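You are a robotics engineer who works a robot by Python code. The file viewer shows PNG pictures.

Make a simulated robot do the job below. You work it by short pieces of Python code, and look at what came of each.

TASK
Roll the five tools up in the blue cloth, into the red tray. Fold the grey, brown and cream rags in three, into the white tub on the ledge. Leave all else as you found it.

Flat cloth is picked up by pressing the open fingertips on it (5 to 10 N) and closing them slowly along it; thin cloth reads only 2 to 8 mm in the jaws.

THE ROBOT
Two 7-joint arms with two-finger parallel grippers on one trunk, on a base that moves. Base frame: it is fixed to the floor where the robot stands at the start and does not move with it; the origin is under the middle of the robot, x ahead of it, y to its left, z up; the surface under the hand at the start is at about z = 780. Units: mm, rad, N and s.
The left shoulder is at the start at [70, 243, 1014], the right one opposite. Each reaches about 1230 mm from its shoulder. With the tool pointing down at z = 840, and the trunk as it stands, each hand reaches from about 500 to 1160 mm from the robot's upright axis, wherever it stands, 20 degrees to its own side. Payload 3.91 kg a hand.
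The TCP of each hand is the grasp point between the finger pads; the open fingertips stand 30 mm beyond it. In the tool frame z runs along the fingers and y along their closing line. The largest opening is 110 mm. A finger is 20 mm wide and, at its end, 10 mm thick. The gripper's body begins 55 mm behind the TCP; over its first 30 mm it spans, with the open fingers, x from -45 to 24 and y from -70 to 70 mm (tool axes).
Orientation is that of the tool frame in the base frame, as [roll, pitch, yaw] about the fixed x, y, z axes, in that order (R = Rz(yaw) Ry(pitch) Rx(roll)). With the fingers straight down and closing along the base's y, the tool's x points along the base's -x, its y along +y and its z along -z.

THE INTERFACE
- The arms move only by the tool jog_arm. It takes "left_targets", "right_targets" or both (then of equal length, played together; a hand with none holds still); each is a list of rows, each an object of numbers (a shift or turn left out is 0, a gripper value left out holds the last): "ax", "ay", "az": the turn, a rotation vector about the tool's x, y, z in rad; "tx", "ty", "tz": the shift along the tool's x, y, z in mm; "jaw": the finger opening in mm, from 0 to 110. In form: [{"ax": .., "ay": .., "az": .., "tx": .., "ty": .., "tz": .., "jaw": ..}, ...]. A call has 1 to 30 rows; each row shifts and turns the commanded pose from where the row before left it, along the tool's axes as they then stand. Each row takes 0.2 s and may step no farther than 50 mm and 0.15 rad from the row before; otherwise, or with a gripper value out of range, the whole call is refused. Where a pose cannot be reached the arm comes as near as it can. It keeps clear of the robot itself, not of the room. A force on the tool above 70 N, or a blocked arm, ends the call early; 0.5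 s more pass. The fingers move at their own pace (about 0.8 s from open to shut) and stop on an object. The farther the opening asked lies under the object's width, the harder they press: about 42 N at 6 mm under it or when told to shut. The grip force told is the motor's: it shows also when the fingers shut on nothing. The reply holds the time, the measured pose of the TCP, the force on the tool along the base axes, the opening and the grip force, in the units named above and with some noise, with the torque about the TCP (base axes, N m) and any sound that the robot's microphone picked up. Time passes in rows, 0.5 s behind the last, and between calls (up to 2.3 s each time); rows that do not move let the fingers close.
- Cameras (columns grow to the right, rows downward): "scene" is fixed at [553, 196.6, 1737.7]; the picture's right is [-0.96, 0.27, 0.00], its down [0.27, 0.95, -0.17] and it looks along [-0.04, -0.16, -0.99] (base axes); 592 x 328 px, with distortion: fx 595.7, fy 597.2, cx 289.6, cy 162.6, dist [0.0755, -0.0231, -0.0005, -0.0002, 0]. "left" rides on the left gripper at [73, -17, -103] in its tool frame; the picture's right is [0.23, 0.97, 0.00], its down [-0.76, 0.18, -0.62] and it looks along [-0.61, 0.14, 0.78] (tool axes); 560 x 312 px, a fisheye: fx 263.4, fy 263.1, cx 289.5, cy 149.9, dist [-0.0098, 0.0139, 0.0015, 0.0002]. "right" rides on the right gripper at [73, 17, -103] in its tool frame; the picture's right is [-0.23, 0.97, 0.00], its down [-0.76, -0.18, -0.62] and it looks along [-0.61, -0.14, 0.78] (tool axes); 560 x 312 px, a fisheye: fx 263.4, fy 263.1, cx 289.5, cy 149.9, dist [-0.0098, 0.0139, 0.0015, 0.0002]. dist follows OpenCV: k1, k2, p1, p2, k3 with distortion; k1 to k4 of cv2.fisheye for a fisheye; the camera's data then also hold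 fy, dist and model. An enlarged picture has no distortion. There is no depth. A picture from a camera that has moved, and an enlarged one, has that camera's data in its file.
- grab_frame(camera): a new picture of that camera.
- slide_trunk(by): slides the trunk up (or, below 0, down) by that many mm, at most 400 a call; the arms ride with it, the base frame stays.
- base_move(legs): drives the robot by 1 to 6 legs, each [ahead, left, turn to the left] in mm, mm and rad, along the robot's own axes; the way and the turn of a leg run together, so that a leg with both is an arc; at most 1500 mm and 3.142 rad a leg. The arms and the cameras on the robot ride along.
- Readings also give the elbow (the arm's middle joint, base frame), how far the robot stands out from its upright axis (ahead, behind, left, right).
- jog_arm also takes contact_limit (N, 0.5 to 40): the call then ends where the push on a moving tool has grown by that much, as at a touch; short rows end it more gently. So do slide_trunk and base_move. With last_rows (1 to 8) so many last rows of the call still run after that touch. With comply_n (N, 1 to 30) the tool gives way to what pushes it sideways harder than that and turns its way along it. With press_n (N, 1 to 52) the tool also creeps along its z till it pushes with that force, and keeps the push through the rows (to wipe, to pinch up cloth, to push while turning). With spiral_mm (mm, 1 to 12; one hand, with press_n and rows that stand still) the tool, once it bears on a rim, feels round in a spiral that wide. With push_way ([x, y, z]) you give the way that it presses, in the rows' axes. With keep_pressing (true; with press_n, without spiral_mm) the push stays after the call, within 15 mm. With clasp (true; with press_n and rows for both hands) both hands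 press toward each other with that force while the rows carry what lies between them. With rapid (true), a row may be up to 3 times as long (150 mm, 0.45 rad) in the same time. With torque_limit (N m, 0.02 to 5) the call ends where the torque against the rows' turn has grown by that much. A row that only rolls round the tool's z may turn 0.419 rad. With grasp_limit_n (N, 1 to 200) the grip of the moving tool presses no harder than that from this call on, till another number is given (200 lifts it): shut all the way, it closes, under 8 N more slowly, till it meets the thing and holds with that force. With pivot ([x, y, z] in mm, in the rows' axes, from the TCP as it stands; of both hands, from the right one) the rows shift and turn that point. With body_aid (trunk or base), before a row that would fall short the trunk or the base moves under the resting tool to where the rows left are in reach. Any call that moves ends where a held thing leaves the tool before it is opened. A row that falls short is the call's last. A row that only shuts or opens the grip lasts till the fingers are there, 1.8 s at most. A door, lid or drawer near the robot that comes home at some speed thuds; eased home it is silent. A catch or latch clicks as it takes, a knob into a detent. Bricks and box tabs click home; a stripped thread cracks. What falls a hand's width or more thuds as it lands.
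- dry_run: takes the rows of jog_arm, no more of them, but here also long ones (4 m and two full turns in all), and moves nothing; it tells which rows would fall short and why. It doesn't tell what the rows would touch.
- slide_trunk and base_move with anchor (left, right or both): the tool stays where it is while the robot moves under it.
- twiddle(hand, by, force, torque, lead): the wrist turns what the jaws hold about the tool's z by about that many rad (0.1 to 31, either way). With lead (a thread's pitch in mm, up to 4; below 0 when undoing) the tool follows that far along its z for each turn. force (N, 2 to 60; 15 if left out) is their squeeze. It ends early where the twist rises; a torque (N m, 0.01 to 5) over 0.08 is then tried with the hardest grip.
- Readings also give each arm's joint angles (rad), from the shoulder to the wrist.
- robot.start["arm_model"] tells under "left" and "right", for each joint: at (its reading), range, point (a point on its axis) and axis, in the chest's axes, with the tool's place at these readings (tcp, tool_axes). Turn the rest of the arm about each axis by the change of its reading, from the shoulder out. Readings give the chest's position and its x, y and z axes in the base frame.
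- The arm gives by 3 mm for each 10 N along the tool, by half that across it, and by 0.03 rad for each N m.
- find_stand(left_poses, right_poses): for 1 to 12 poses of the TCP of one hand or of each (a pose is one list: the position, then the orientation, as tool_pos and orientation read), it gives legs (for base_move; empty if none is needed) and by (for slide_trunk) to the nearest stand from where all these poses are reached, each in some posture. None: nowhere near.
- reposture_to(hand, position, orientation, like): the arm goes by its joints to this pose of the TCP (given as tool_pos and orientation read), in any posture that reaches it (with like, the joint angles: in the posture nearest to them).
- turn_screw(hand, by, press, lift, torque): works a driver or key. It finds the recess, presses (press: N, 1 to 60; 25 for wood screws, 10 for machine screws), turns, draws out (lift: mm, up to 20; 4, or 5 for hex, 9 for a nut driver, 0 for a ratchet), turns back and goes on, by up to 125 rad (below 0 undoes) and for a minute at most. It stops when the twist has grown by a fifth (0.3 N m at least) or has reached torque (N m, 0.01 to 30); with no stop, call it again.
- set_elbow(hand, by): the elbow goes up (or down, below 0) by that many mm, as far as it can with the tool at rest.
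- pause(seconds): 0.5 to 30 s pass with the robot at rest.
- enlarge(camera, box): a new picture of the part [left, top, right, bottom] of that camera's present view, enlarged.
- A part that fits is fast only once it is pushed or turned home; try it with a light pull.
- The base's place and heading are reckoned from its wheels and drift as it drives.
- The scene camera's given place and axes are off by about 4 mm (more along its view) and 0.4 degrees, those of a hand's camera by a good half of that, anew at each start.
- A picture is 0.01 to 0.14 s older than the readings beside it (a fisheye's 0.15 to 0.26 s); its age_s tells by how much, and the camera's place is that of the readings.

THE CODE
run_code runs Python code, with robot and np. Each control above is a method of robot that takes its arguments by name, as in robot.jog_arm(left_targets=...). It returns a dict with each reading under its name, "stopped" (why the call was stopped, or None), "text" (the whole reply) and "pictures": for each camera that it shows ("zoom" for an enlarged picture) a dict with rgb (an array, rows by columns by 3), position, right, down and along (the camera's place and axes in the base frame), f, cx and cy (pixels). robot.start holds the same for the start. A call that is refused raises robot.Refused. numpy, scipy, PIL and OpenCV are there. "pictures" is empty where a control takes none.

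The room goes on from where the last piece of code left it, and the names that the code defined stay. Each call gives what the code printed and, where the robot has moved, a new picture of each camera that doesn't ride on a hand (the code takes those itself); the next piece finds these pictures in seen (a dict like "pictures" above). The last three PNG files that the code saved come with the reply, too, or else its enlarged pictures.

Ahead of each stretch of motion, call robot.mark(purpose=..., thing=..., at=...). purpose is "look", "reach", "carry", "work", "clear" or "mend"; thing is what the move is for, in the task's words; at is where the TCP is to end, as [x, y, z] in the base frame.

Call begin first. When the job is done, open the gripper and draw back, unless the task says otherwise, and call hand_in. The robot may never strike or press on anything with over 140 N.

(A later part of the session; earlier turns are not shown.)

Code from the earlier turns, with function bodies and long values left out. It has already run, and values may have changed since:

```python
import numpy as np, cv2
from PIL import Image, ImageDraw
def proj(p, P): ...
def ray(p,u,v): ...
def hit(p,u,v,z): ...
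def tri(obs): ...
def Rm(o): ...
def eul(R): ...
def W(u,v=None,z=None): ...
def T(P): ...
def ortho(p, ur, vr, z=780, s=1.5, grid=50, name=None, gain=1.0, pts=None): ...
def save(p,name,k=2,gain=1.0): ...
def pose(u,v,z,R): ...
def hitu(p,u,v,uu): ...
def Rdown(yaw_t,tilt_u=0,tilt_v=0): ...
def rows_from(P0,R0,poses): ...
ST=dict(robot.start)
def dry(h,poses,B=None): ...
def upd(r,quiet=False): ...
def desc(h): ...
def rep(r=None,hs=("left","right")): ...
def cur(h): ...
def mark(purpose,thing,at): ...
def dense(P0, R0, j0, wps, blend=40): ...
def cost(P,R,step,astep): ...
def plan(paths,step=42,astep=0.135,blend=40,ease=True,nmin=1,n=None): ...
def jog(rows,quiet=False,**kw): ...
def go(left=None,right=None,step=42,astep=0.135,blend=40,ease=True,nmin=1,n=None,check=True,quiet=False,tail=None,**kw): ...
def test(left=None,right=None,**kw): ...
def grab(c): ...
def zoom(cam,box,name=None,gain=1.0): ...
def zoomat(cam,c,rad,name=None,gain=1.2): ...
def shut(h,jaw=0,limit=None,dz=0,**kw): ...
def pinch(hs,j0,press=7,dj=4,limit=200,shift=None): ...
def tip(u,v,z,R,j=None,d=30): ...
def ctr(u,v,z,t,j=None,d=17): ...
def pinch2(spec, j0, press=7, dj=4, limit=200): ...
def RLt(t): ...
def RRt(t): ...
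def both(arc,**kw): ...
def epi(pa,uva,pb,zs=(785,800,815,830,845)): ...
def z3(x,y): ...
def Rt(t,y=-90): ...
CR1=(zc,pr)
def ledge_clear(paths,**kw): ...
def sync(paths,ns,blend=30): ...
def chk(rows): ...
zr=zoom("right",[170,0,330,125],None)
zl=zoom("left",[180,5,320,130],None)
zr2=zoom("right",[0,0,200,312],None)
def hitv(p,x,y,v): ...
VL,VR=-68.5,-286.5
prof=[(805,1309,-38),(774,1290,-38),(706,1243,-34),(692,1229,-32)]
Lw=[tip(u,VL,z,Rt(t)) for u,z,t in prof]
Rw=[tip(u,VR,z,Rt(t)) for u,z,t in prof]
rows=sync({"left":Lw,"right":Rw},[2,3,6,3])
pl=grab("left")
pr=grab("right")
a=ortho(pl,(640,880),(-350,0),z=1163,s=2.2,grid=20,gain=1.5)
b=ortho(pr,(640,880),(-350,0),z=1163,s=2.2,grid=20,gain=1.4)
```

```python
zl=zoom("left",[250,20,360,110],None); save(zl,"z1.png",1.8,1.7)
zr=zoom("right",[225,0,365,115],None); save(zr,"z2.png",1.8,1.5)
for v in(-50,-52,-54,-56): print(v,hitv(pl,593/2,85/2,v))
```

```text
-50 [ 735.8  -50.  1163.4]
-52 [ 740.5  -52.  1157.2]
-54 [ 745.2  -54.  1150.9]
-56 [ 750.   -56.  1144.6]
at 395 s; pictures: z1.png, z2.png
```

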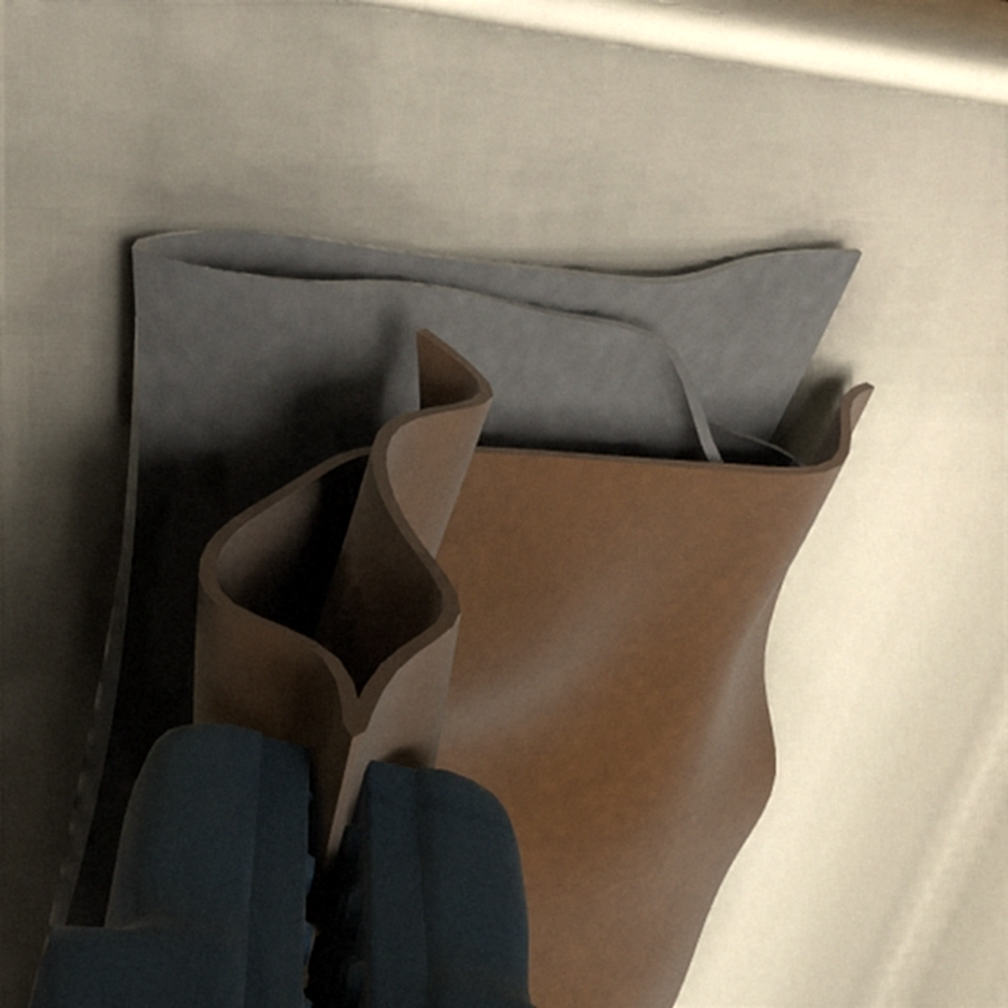

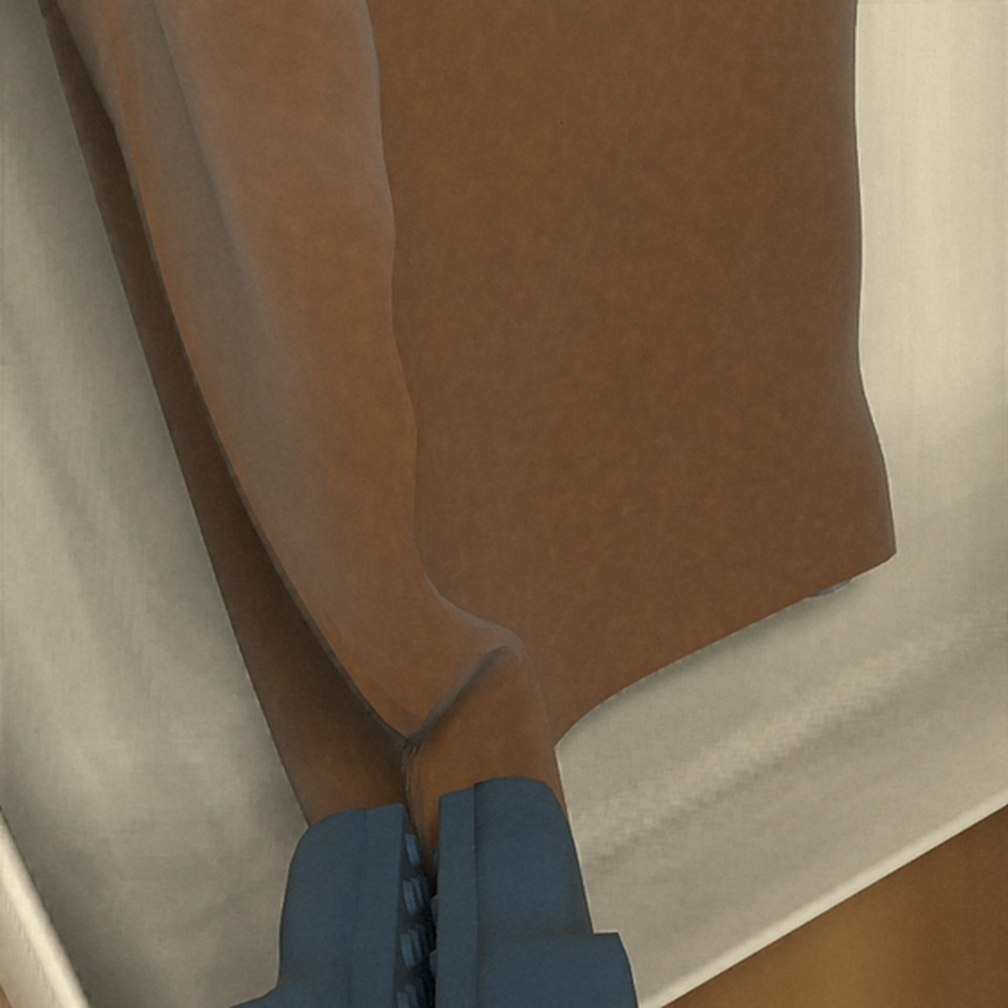

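```python
prof=[(712,1223,-27),(736,1220,-20),(759,1209,-12),(776,1193,-5),(787,1175,0)]
Lw=[tip(u,VL,z,Rt(t)) for u,z,t in prof]; Rw=[tip(u+k*1.0,VR,z,Rt(t)) for k,(u,z,t) in enumerate(prof)]
rows=sync({"left":Lw,"right":Rw},[2,2,2,2,3])
if chk(rows):
    mark("work","brown rag",(787,VL,1205))
    jog(rows)
pl=grab("left"); pr=grab("right")
save(pl,"l.png",2,1.5); save(pr,"r.png",2,1.4)
a=ortho(pl,(640,880),(-180,0),z=1166,s=3,grid=20,gain=1.6)
b=ortho(pr,(640,880),(-350,-170),z=1166,s=3,grid=20,gain=1.5)
Image.fromarray(np.hstack([a,b])).save("o.png")
```

```text
left 11 max step 14.5 max turn 0.07
right 11 max step 15.0 max turn 0.07
every row is in reach
t= 397.6 stopped: None ["left joints allow a turn about the tool's z of: [2.269, -3.491]", "right joints allow a turn about the tool's z of: [3.84, -2.094]"]
   L uvz=[786.5, -69.1, 1205.5] z=[0.0, 0.0, -1.0] x=[0.01, 1.0, 0.0] jaw=2.2 gf=41.3 F=[-0.0, -0.5, -0.2] q=[1.53, 0.29, -1.47, 1.3, 1.5, -1.64, -0.56] elb=[478.0, 339.0, 1372.0]
   R uvz=[790.7, -286.8, 1205.9] z=[0.0, 0.0, -1.0] x=[0.0, 1.0, 0.0] jaw=1.6 gf=42.0 F=[-0.6, 0.2, 0.5] q=[1.7, 0.7, -1.74, 1.43, -1.47, 1.49, -0.86] elb=[371.0, -580.0, 1439.0]
at 398 s; pictures: scene, l.png, r.png, o.png
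```

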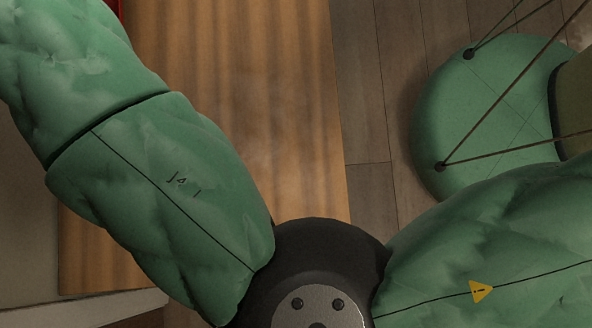

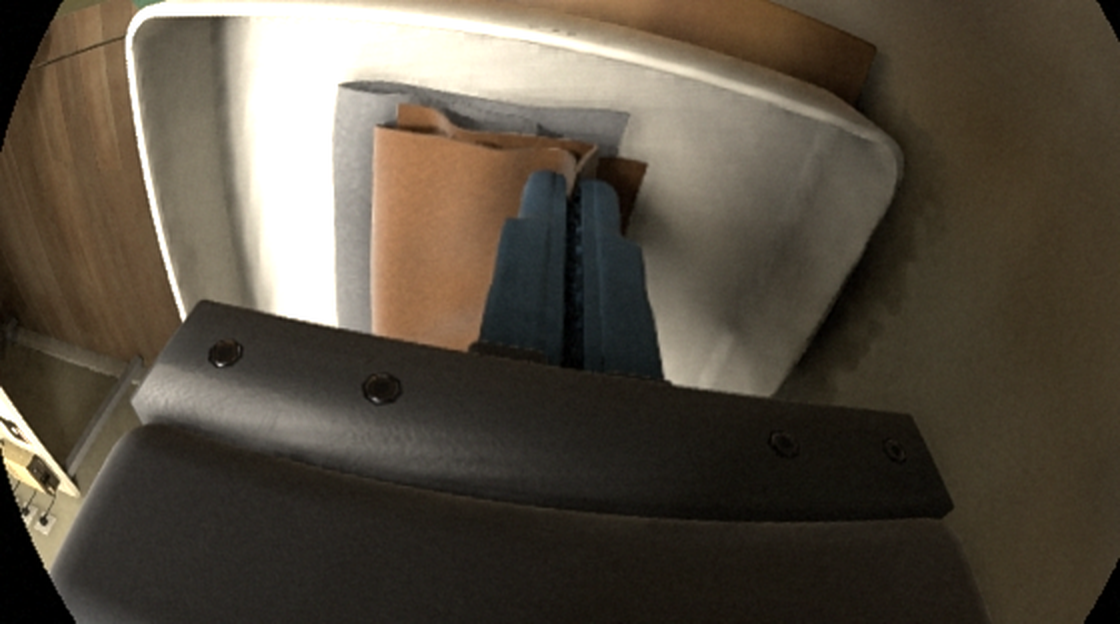

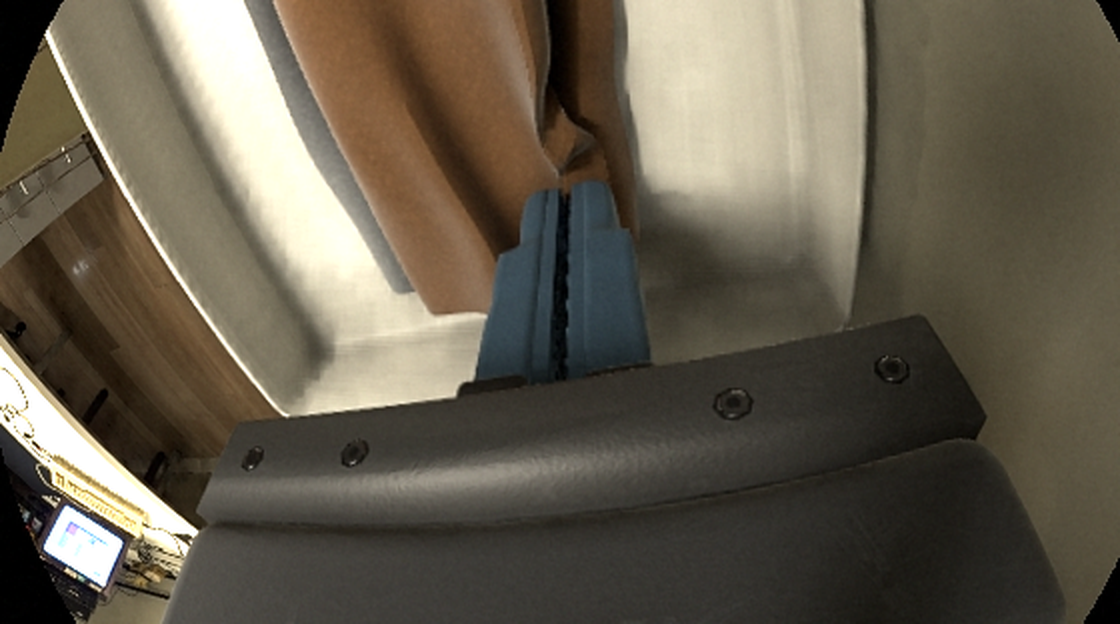

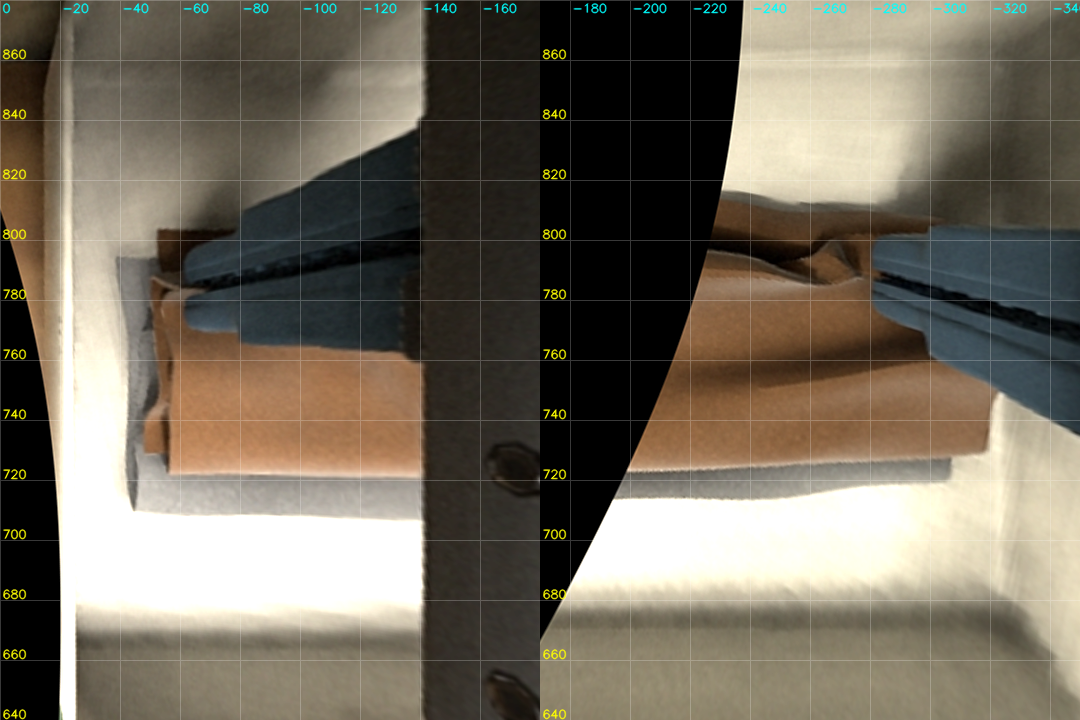

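```python
Lw=[tip(792,VL,1173,Rt(-3)),tip(799,VL,1173,Rt(-7),20),tip(806,VL,1176,Rt(-9),22)]
Rw=[tip(802,VR-1,1172,Rt(-3)),tip(809,VR-1,1172,Rt(-7),20),tip(815,VR-1,1175,Rt(-9),22)]
rows=sync({"left":Lw,"right":Rw},[3,3,3])
if chk(rows):
    jog(rows)
    mark("clear","brown rag",(752,VL,1296))
    Lw=[tip(808,VL,1200,Rt(-11),22),tip(760,VL,1268,Rt(-15),22)]
    Rw=[tip(816,VR,1200,Rt(-11),22),tip(760,VR,1268,Rt(-15),22)]
    go(left=Lw,right=Rw,step=25,blend=15)
pl=grab("left"); pr=grab("right")
save(pl,"l.png",2,1.3); save(pr,"r.png",2,1.2)
a=ortho(pl,(660,860),(-350,0),z=1166,s=2.4,grid=20,gain=1.5)
b=ortho(pr,(660,860),(-350,0),z=1166,s=2.4,grid=20,gain=1.4)
Image.fromarray(np.vstack([a,b])).save("o.png")
```

```text
left 9 max step 2.5 max turn 0.023
right 9 max step 4.3 max turn 0.023
every row is in reach
t= 400.3 stopped: None ["left joints allow a turn about the tool's z of: [2.443, -3.84]", "right joints allow a turn about the tool's z of: [3.84, -2.094]"]
   L uvz=[801.4, -69.0, 1205.1] z=[0.15, -0.0, -0.99] x=[-0.0, 1.0, -0.0] jaw=20.4 gf=0.0 F=[-0.0, -0.4, -0.3] q=[1.54, 0.3, -1.49, 1.34, 1.38, -1.55, -0.52] elb=[476.0, 349.0, 1374.0]
   R uvz=[810.7, -287.5, 1204.0] z=[0.15, -0.0, -0.99] x=[0.0, 1.0, -0.0] jaw=20.4 gf=0.1 F=[-0.6, 0.2, -0.2] q=[1.69, 0.71, -1.74, 1.46, -1.58, 1.38, -0.83] elb=[367.0, -585.0, 1437.0]
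t= 402.7 stopped: None ["left joints allow a turn about the tool's z of: [2.443, -3.665]", "right joints allow a turn about the tool's z of: [3.665, -2.269]"]
   L uvz=[752.0, -68.3, 1296.9] z=[0.26, 0.0, -0.97] x=[-0.0, 1.0, 0.0] jaw=20.4 gf=0.1 F=[0.1, -0.2, -0.2] q=[1.62, 0.36, -1.46, 1.53, 1.36, -1.6, -0.4] elb=[467.0, 380.0, 1422.0]
   R uvz=[750.6, -286.2, 1296.8] z=[0.26, -0.0, -0.97] x=[0.0, 1.0, -0.0] jaw=20.4 gf=0.1 F=[-0.7, 0.3, 0.1] q=[1.8, 0.81, -1.7, 1.67, -1.62, 1.41, -0.72] elb=[323.0, -628.0, 1476.0]
at 403 s; pictures: scene, l.png, r.png, o.png
```

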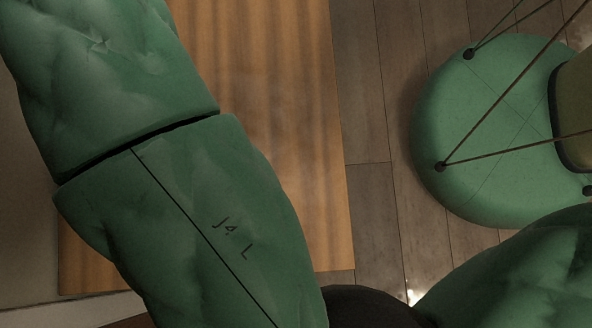

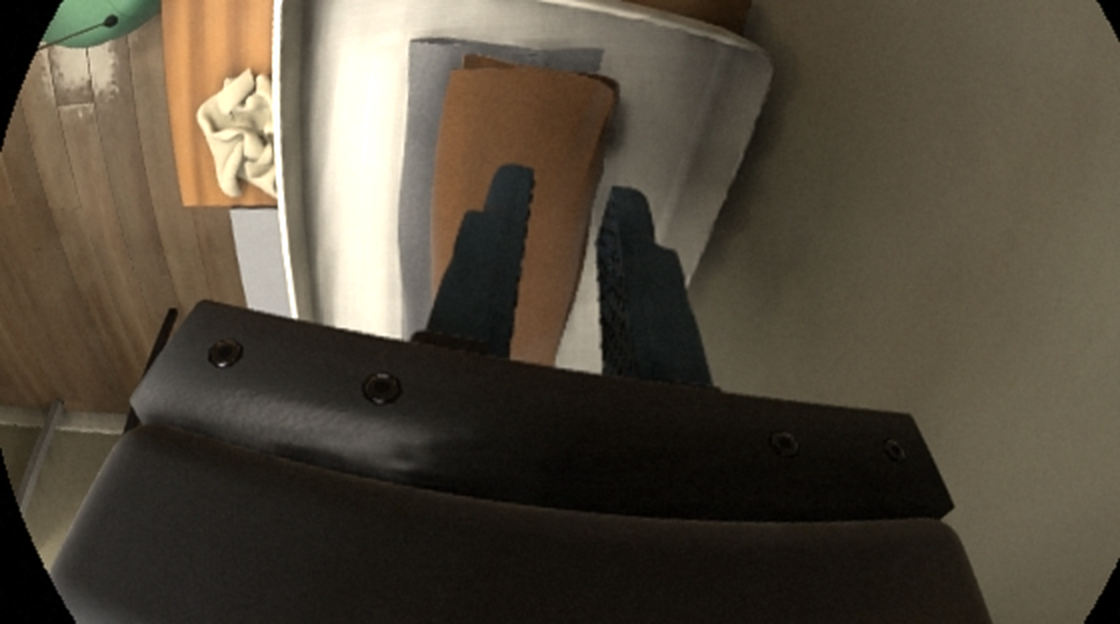

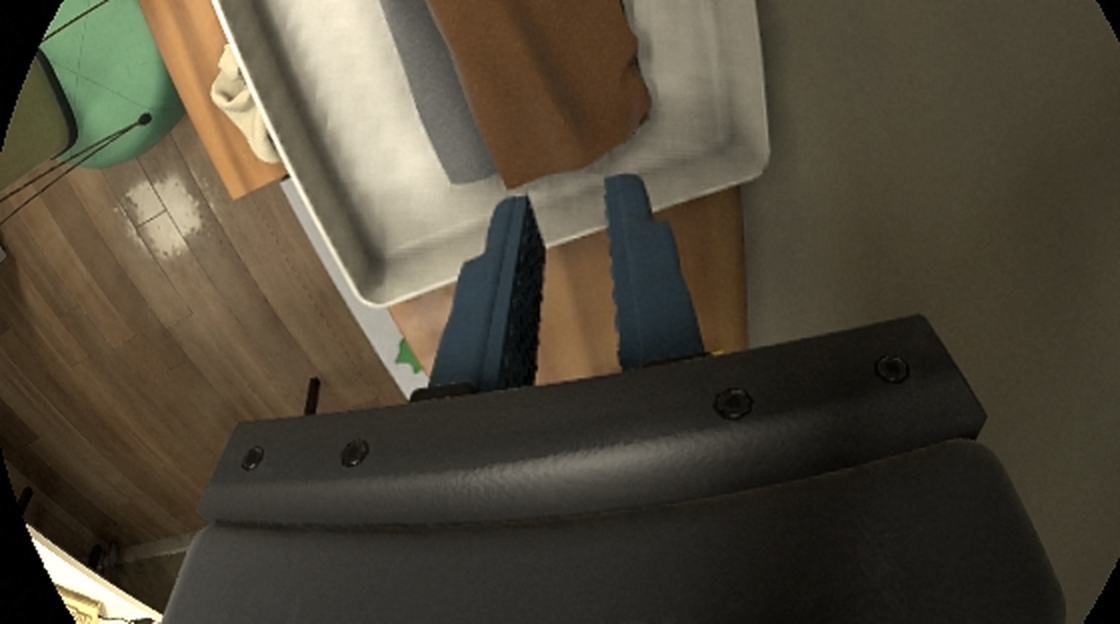

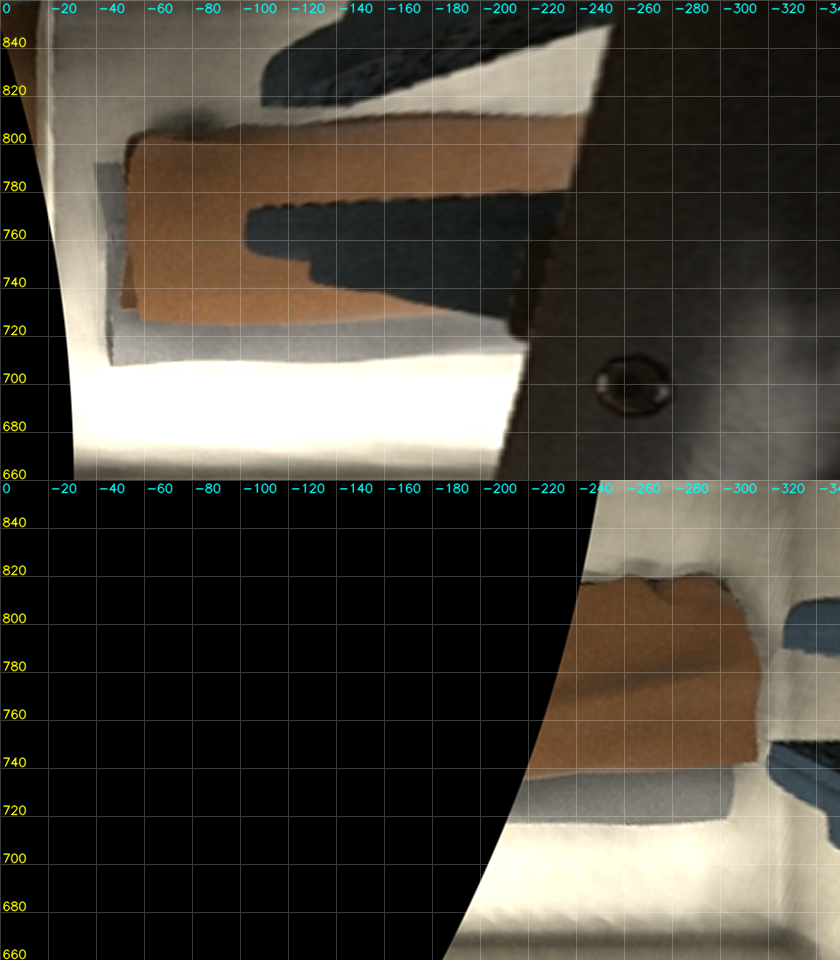

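```python
zc,prc=CR1
ortho(zc,(430,650),(-370,-150),z=783,s=4,grid=20,name="o.png",gain=1.2)
save(zc,"z1.png",2,1.2)
```

```text
at 403 s; pictures: o.png, z1.png
```

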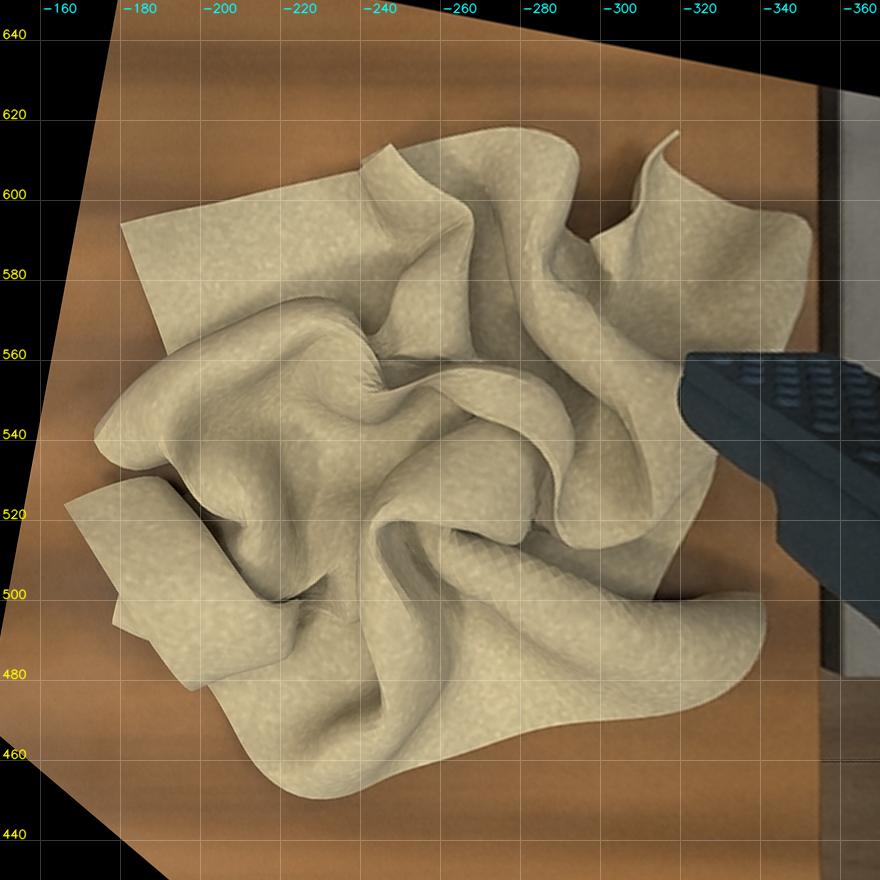

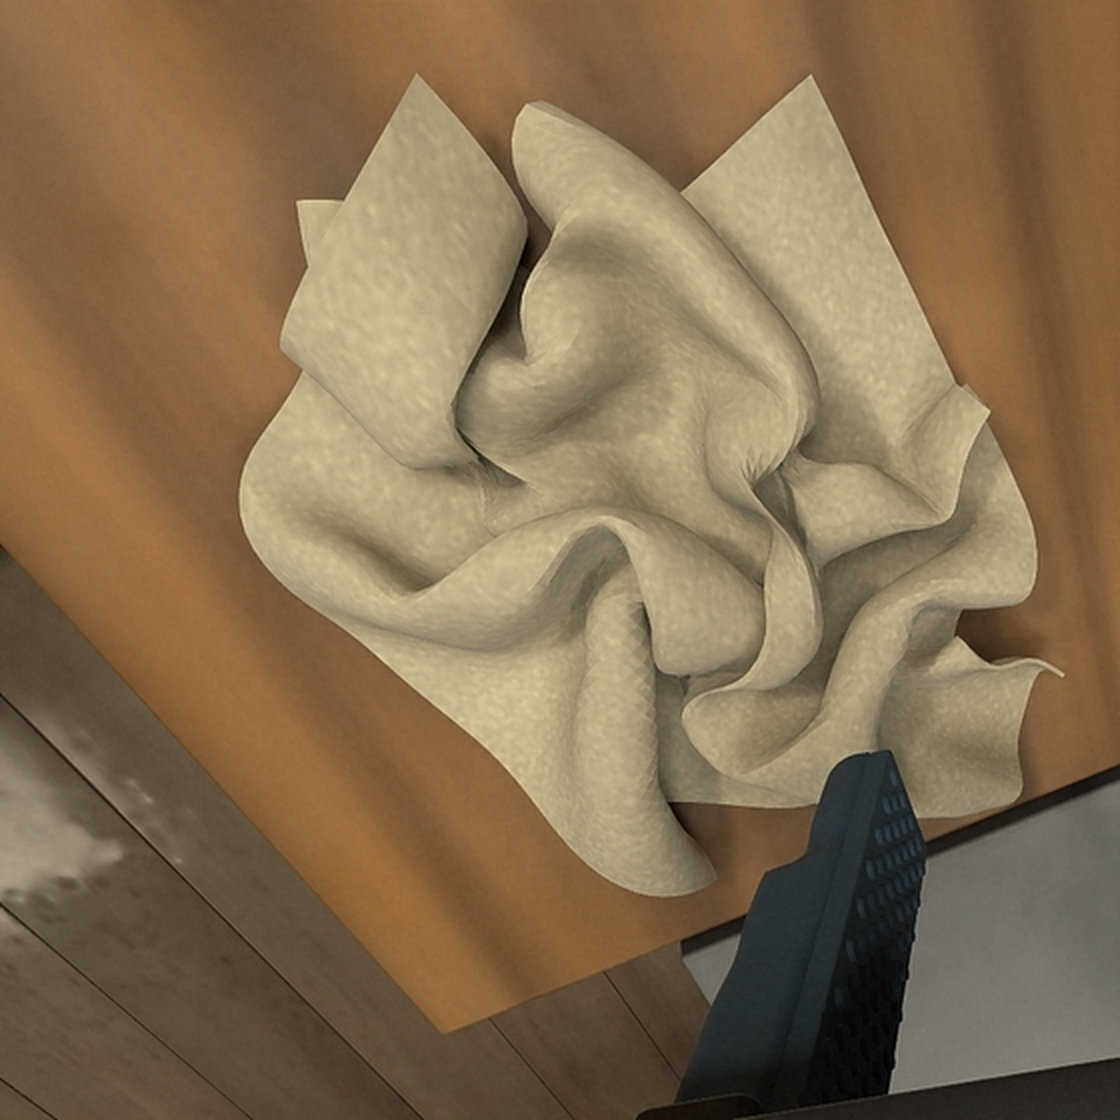

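```python
mark("reach","cream rag",(568,-325,925))
Lw=[tip(568,-150,1262,Rt(-4),28)]
Rw=[tip(568,-330,1262,Rt(-4),28)]
print(ledge_clear({"left":Lw,"right":Rw}))
go(left=Lw,right=Rw)
upd(robot.slide_trunk(by=-370))
pl=grab("left"); pr=grab("right")
save(pl,"l.png",2,1.0); 
zc2=zoomat("right",(575,-300,790),75,None); save(zc2,"z1.png",2,1.1)
zc3=zoomat("left",(540,-210,790),95,None); save(zc3,"z2.png",2,1.1)
```

```text
{'left': (np.float64(71.2), [796.0, -113.0, 1366.0], (-45, 60, -55)), 'right': (np.float64(72.8), [794.0, -331.0, 1366.0], (-45, 60, -55))}
t= 404.6 stopped: None ["left joints allow a turn about the tool's z of: [2.793, -3.142]", "right joints allow a turn about the tool's z of: [3.665, -2.269]"]
   L uvz=[566.2, -149.6, 1291.6] z=[0.07, -0.0, -1.0] x=[0.0, 1.0, -0.0] jaw=27.4 gf=0.1 F=[-0.0, -0.3, -0.4] q=[1.6, 0.3, -1.42, 1.8, 1.56, -1.72, -0.07] elb=[477.0, 346.0, 1410.0]
   R uvz=[566.7, -330.2, 1291.3] z=[0.08, 0.0, -1.0] x=[0.0, 1.0, 0.0] jaw=27.2 gf=0.0 F=[-0.2, 0.4, -0.1] q=[1.85, 1.06, -1.71, 2.04, -1.47, 1.56, -0.62] elb=[220.0, -712.0, 1466.0]
t= 409.8 stopped: None []
   L uvz=[565.3, -149.0, 922.3] z=[0.07, -0.0, -1.0] x=[0.0, 1.0, -0.0] jaw=27.4 gf=0.0 F=[0.2, -0.3, -0.2] q=[1.6, 0.3, -1.42, 1.79, 1.56, -1.71, -0.07] elb=[477.0, 345.0, 1042.0]
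   R uvz=[565.3, -330.0, 922.2] z=[0.08, 0.0, -1.0] x=[0.0, 1.0, 0.0] jaw=27.2 gf=0.0 F=[-0.4, 0.2, 0.1] q=[1.85, 1.06, -1.71, 2.03, -1.47, 1.55, -0.62] elb=[220.0, -712.0, 1098.0]
at 410 s; pictures: scene, l.png, z1.png, z2.png
```

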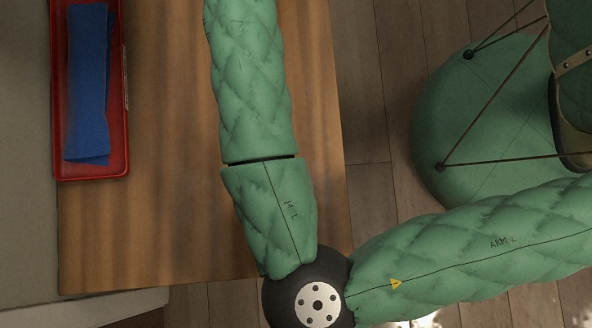

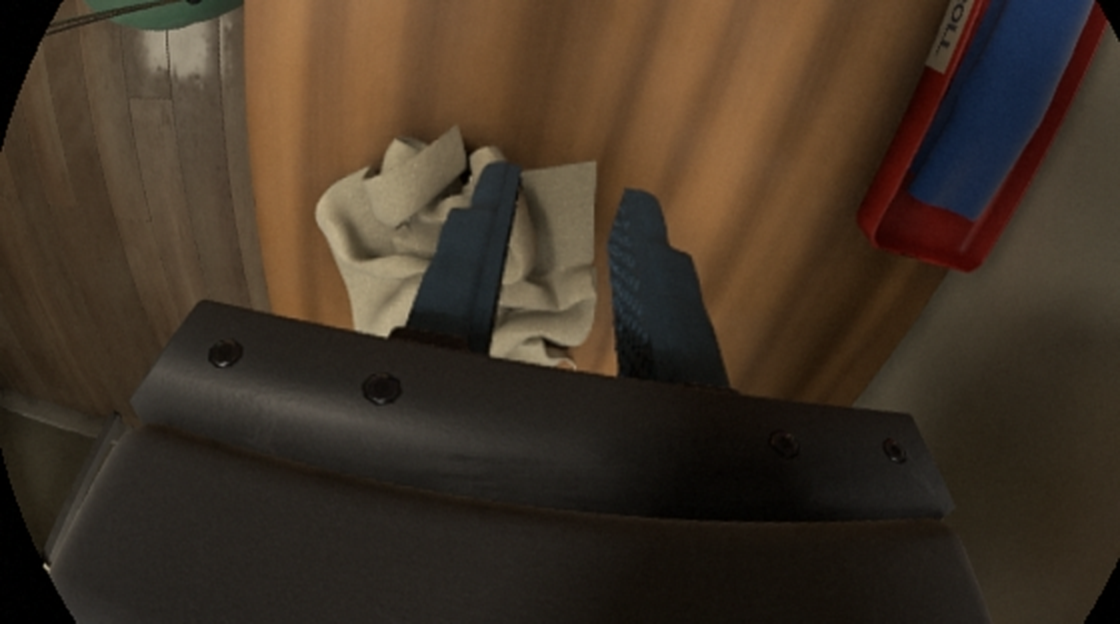

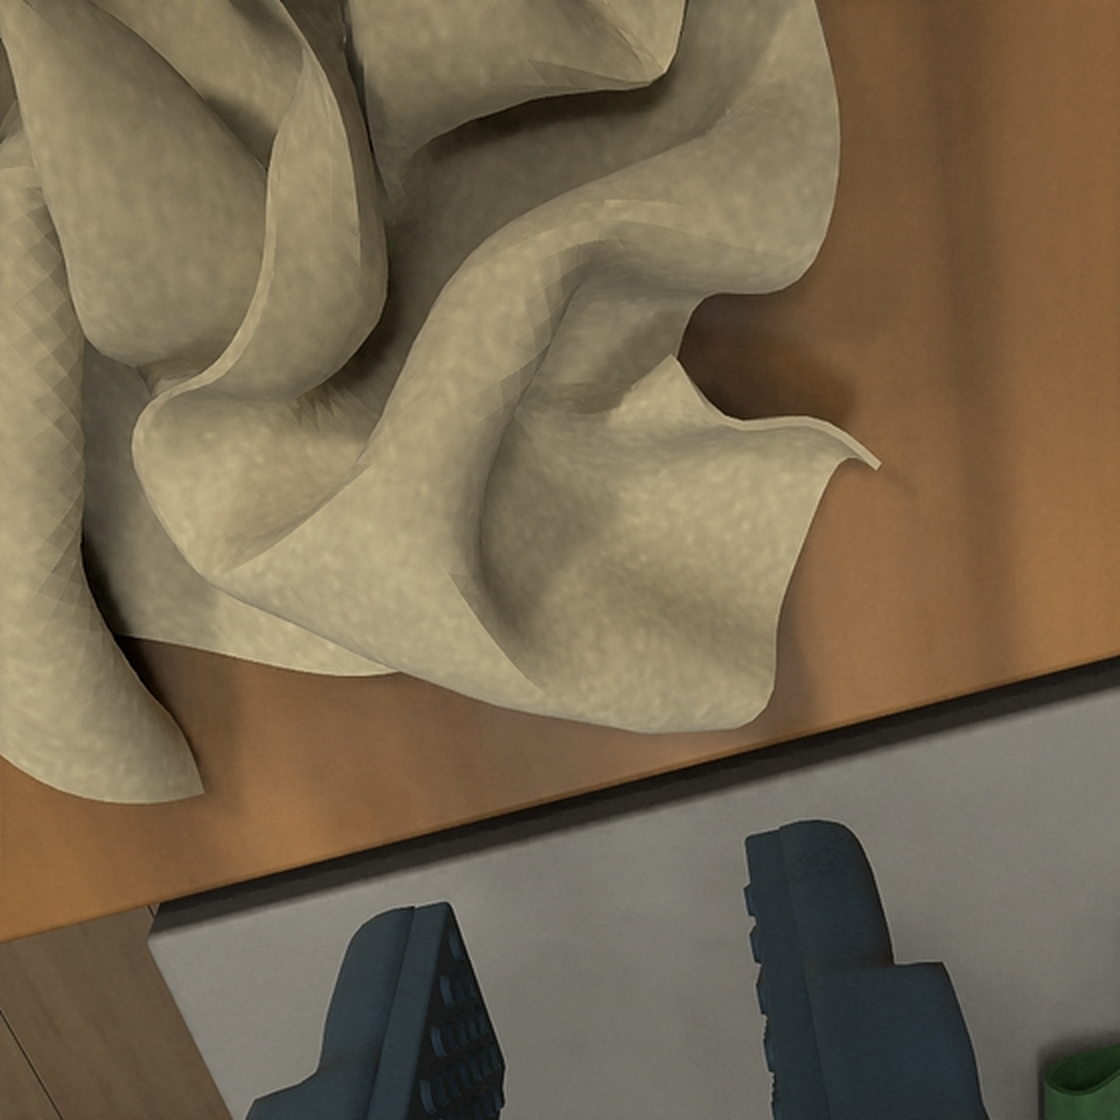

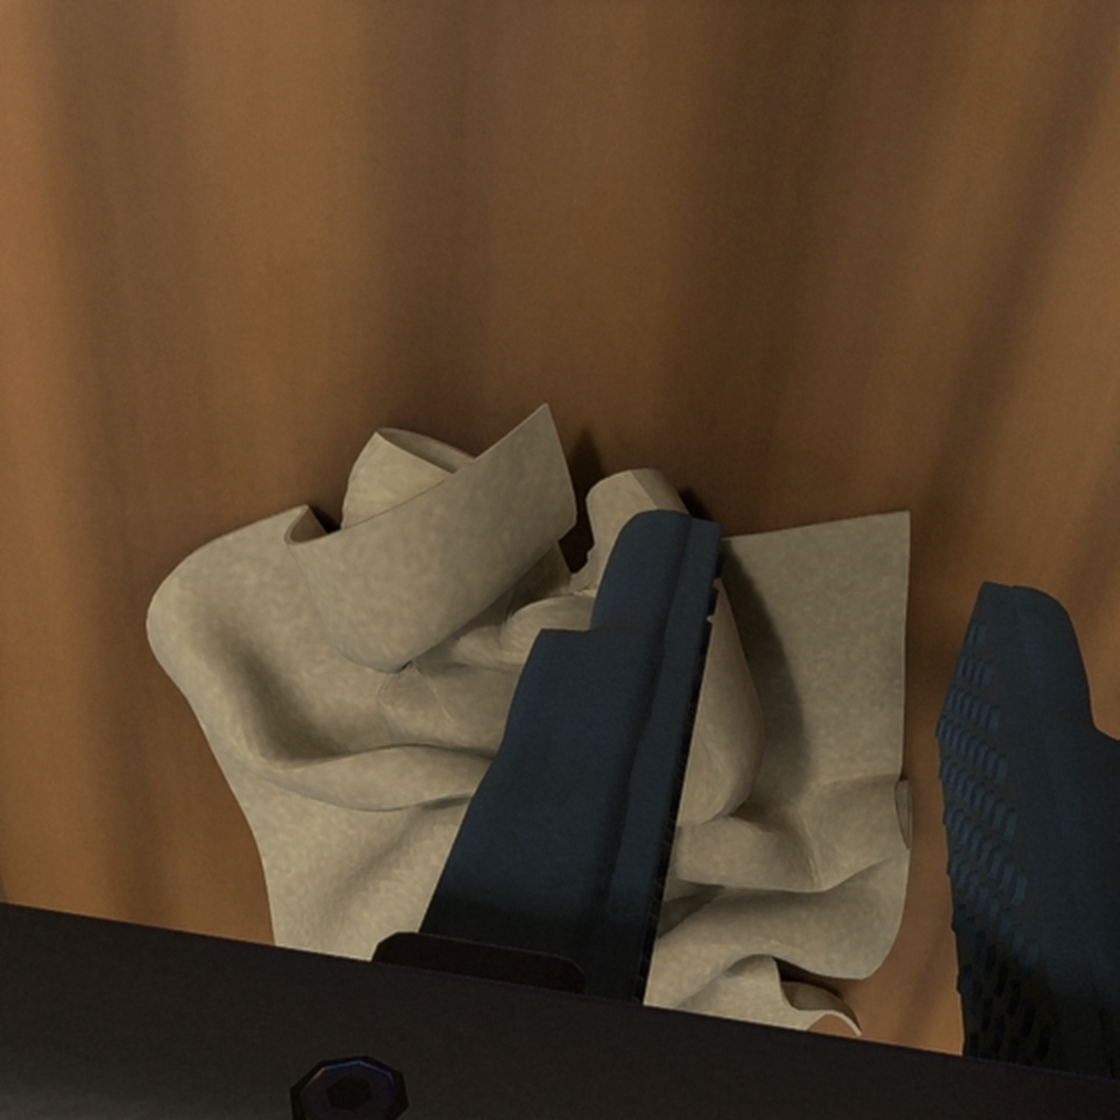

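```python
def tr(*obs):
    X,res=tri([(p,x/2,y/2) for p,x,y in obs]); return T(X).round(1).tolist(),np.round(res,1).tolist()
print("tip",tr((zc,1062,675),(zc2,880,466),(zc3,860,1035)))
print("kink",tr((zc,958,637),(zc2,675,355),(zc3,775,957)))
print("kink2",tr((zc,958,637),(zc2,675,355)))
print("mid edge",tr((zc,992,662),(zc2,725,415)))
print("shoulder",tr((zc,1035,658),(zc2,810,418)))
print("side top",tr((zc,1037,672),(zc2,838,460)))
print("side low",tr((zc,1021,785),(zc2,773,690)))
print("side mid",tr((zc,1019,740),(zc2,780,610)))
print("fold end",tr((zc,1015,603),(zc2,790,287),(zc3,865,978)))
print("P3",tr((zc,811,75),(zc3,910,512)))
print("P1",tr((zc,416,74),(zc3,546,404)))
print("pleat",tr((zc,990,411),(zc3,908,850)))
print("ridge",tr((zc,925,598),(zc2,610,215)))
a=ortho(zc2,(520,640),(-365,-255),z=795,s=6,grid=10,gain=1.2,name="o.png")
ortho(zc3,(520,640),(-260,-150),z=782,s=6,grid=10,gain=1.3,name="o2.png")
```

```text
tip ([614.2, -316.7, 791.1], [1.0, 1.9, 2.4])
kink ([588.8, -297.1, 786.6], [1.1, 1.9, 3.0])
kink2 ([590.6, -297.7, 783.6], [0.3, 0.3])
mid edge ([595.9, -305.1, 791.3], [0.3, 0.3])
shoulder ([607.5, -308.0, 792.4], [0.5, 0.5])
side top ([612.3, -318.9, 775.4], [0.4, 0.4])
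side low ([595.9, -347.3, 785.3], [0.1, 0.1])
side mid ([600.6, -338.1, 775.6], [0.5, 0.5])
fold end ([606.1, -290.7, 796.7], [1.2, 0.6, 0.7])
P3 ([593.5, -179.8, 778.4], [1.6, 1.6])
P1 ([522.7, -167.2, 791.0], [1.9, 1.9])
pleat ([606.5, -243.9, 805.6], [1.6, 1.6])
ridge ([583.5, -278.4, 801.6], [1.7, 1.7])
at 410 s; pictures: o.png, o2.png
```

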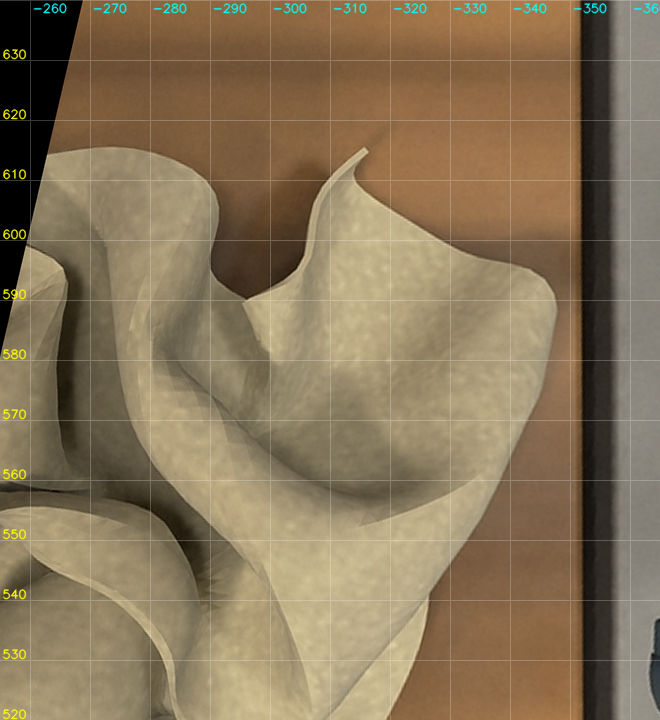

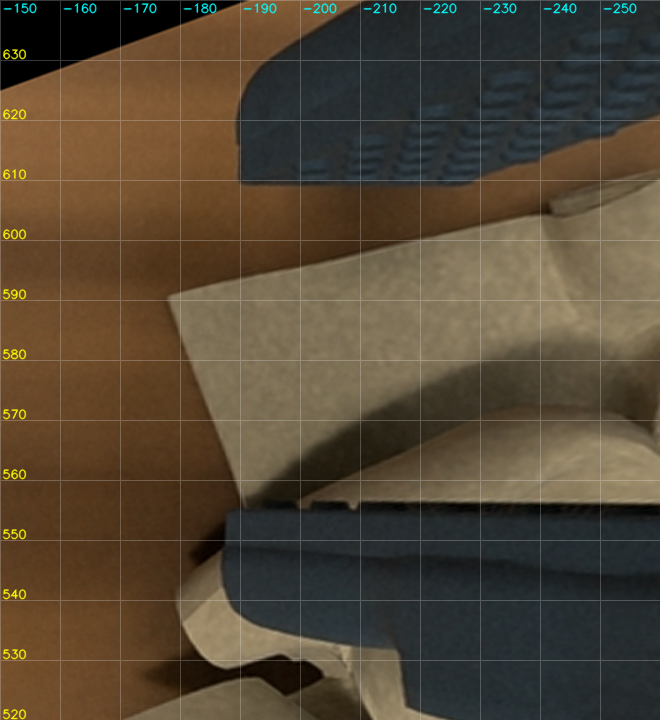

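```python
mark("reach","cream rag",(593,-320,812))
R4=Rdown(-44)
Rw=[tip(590,-321,825,R4,26),tip(593,-320,785,R4,26)]
print(ledge_clear({"right":Rw},blend=15))
go(right=Rw,step=24,blend=15)
if not ST["stopped"]:
    z0=zoomat("right",(593,-320,785),45,None); save(z0,"z0.png",1.4,1.2)
    pinch2({"right":0},j0=26,press=8,dj=3)
z1=zoomat("right",(593,-320,785),45,None); save(z1,"z1.png",1.4,1.2)
```

```text
{'right': (np.float64(50.0), [567.0, -328.0, 1084.0], (0, 0, -190))}
t= 412.8 stopped: None ["right joints allow a turn about the tool's z of: [4.363, -1.396]"]
   R uvz=[593.4, -320.6, 814.2] z=[-0.0, -0.0, -1.0] x=[-0.72, 0.69, 0.0] jaw=25.2 gf=0.1 F=[-0.4, 0.4, 0.8] q=[1.71, 0.99, -1.76, 1.95, -1.53, 1.48, -1.45] elb=[257.0, -693.0, 1057.0]
t= 416.0 stopped: None ["right joints allow a turn about the tool's z of: [4.363, -1.396]"]
   R uvz=[594.0, -320.5, 813.1] z=[-0.01, -0.0, -1.0] x=[-0.72, 0.7, 0.0] jaw=0.0 gf=32.3 F=[-0.9, -1.3, 8.8] q=[1.7, 0.99, -1.75, 1.94, -1.53, 1.48, -1.44] elb=[258.0, -692.0, 1056.0]
at 416 s; pictures: scene, z0.png, z1.png
```

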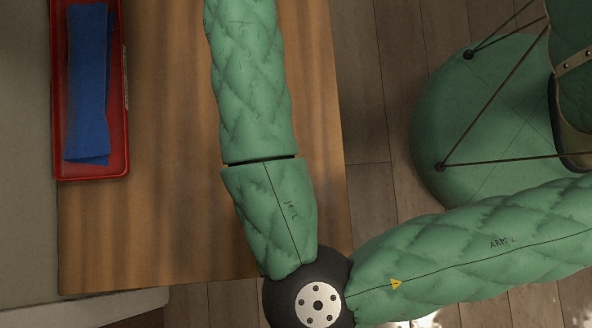

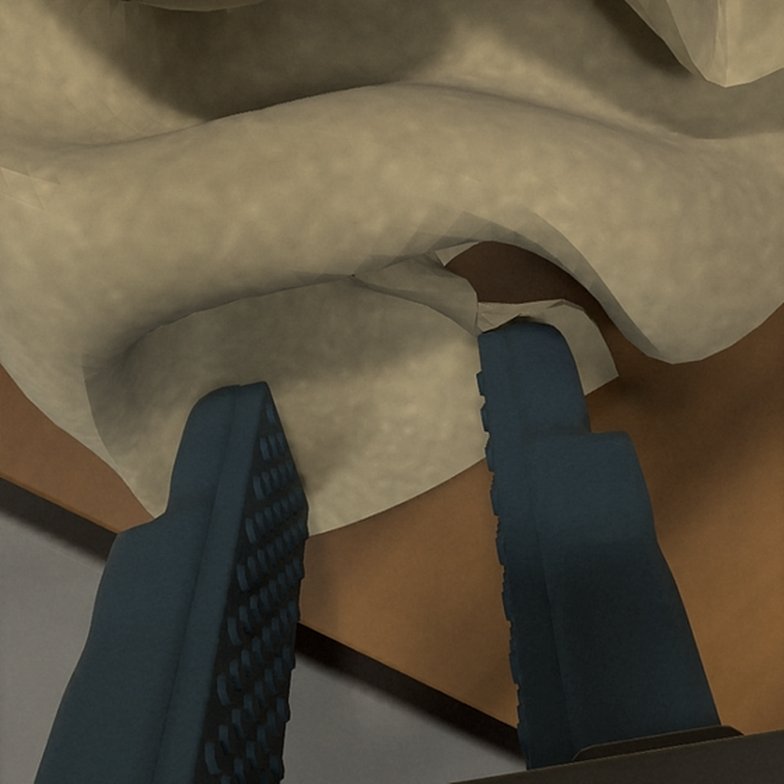

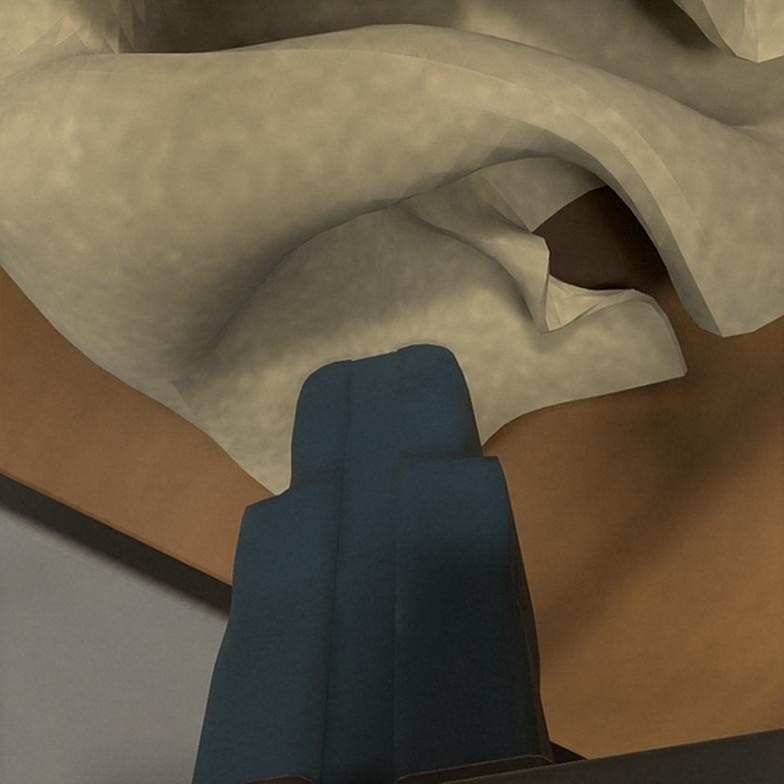

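```python
ortho(z1,(560,650),(-355,-265),z=784,s=9,grid=10,gain=1.4,name="o.png")
z2=zoomat("right",(607,-305,785),22,None); save(z2,"z1.png",1.6,1.4)
```

```text
at 416 s; pictures: o.png, z1.png
```

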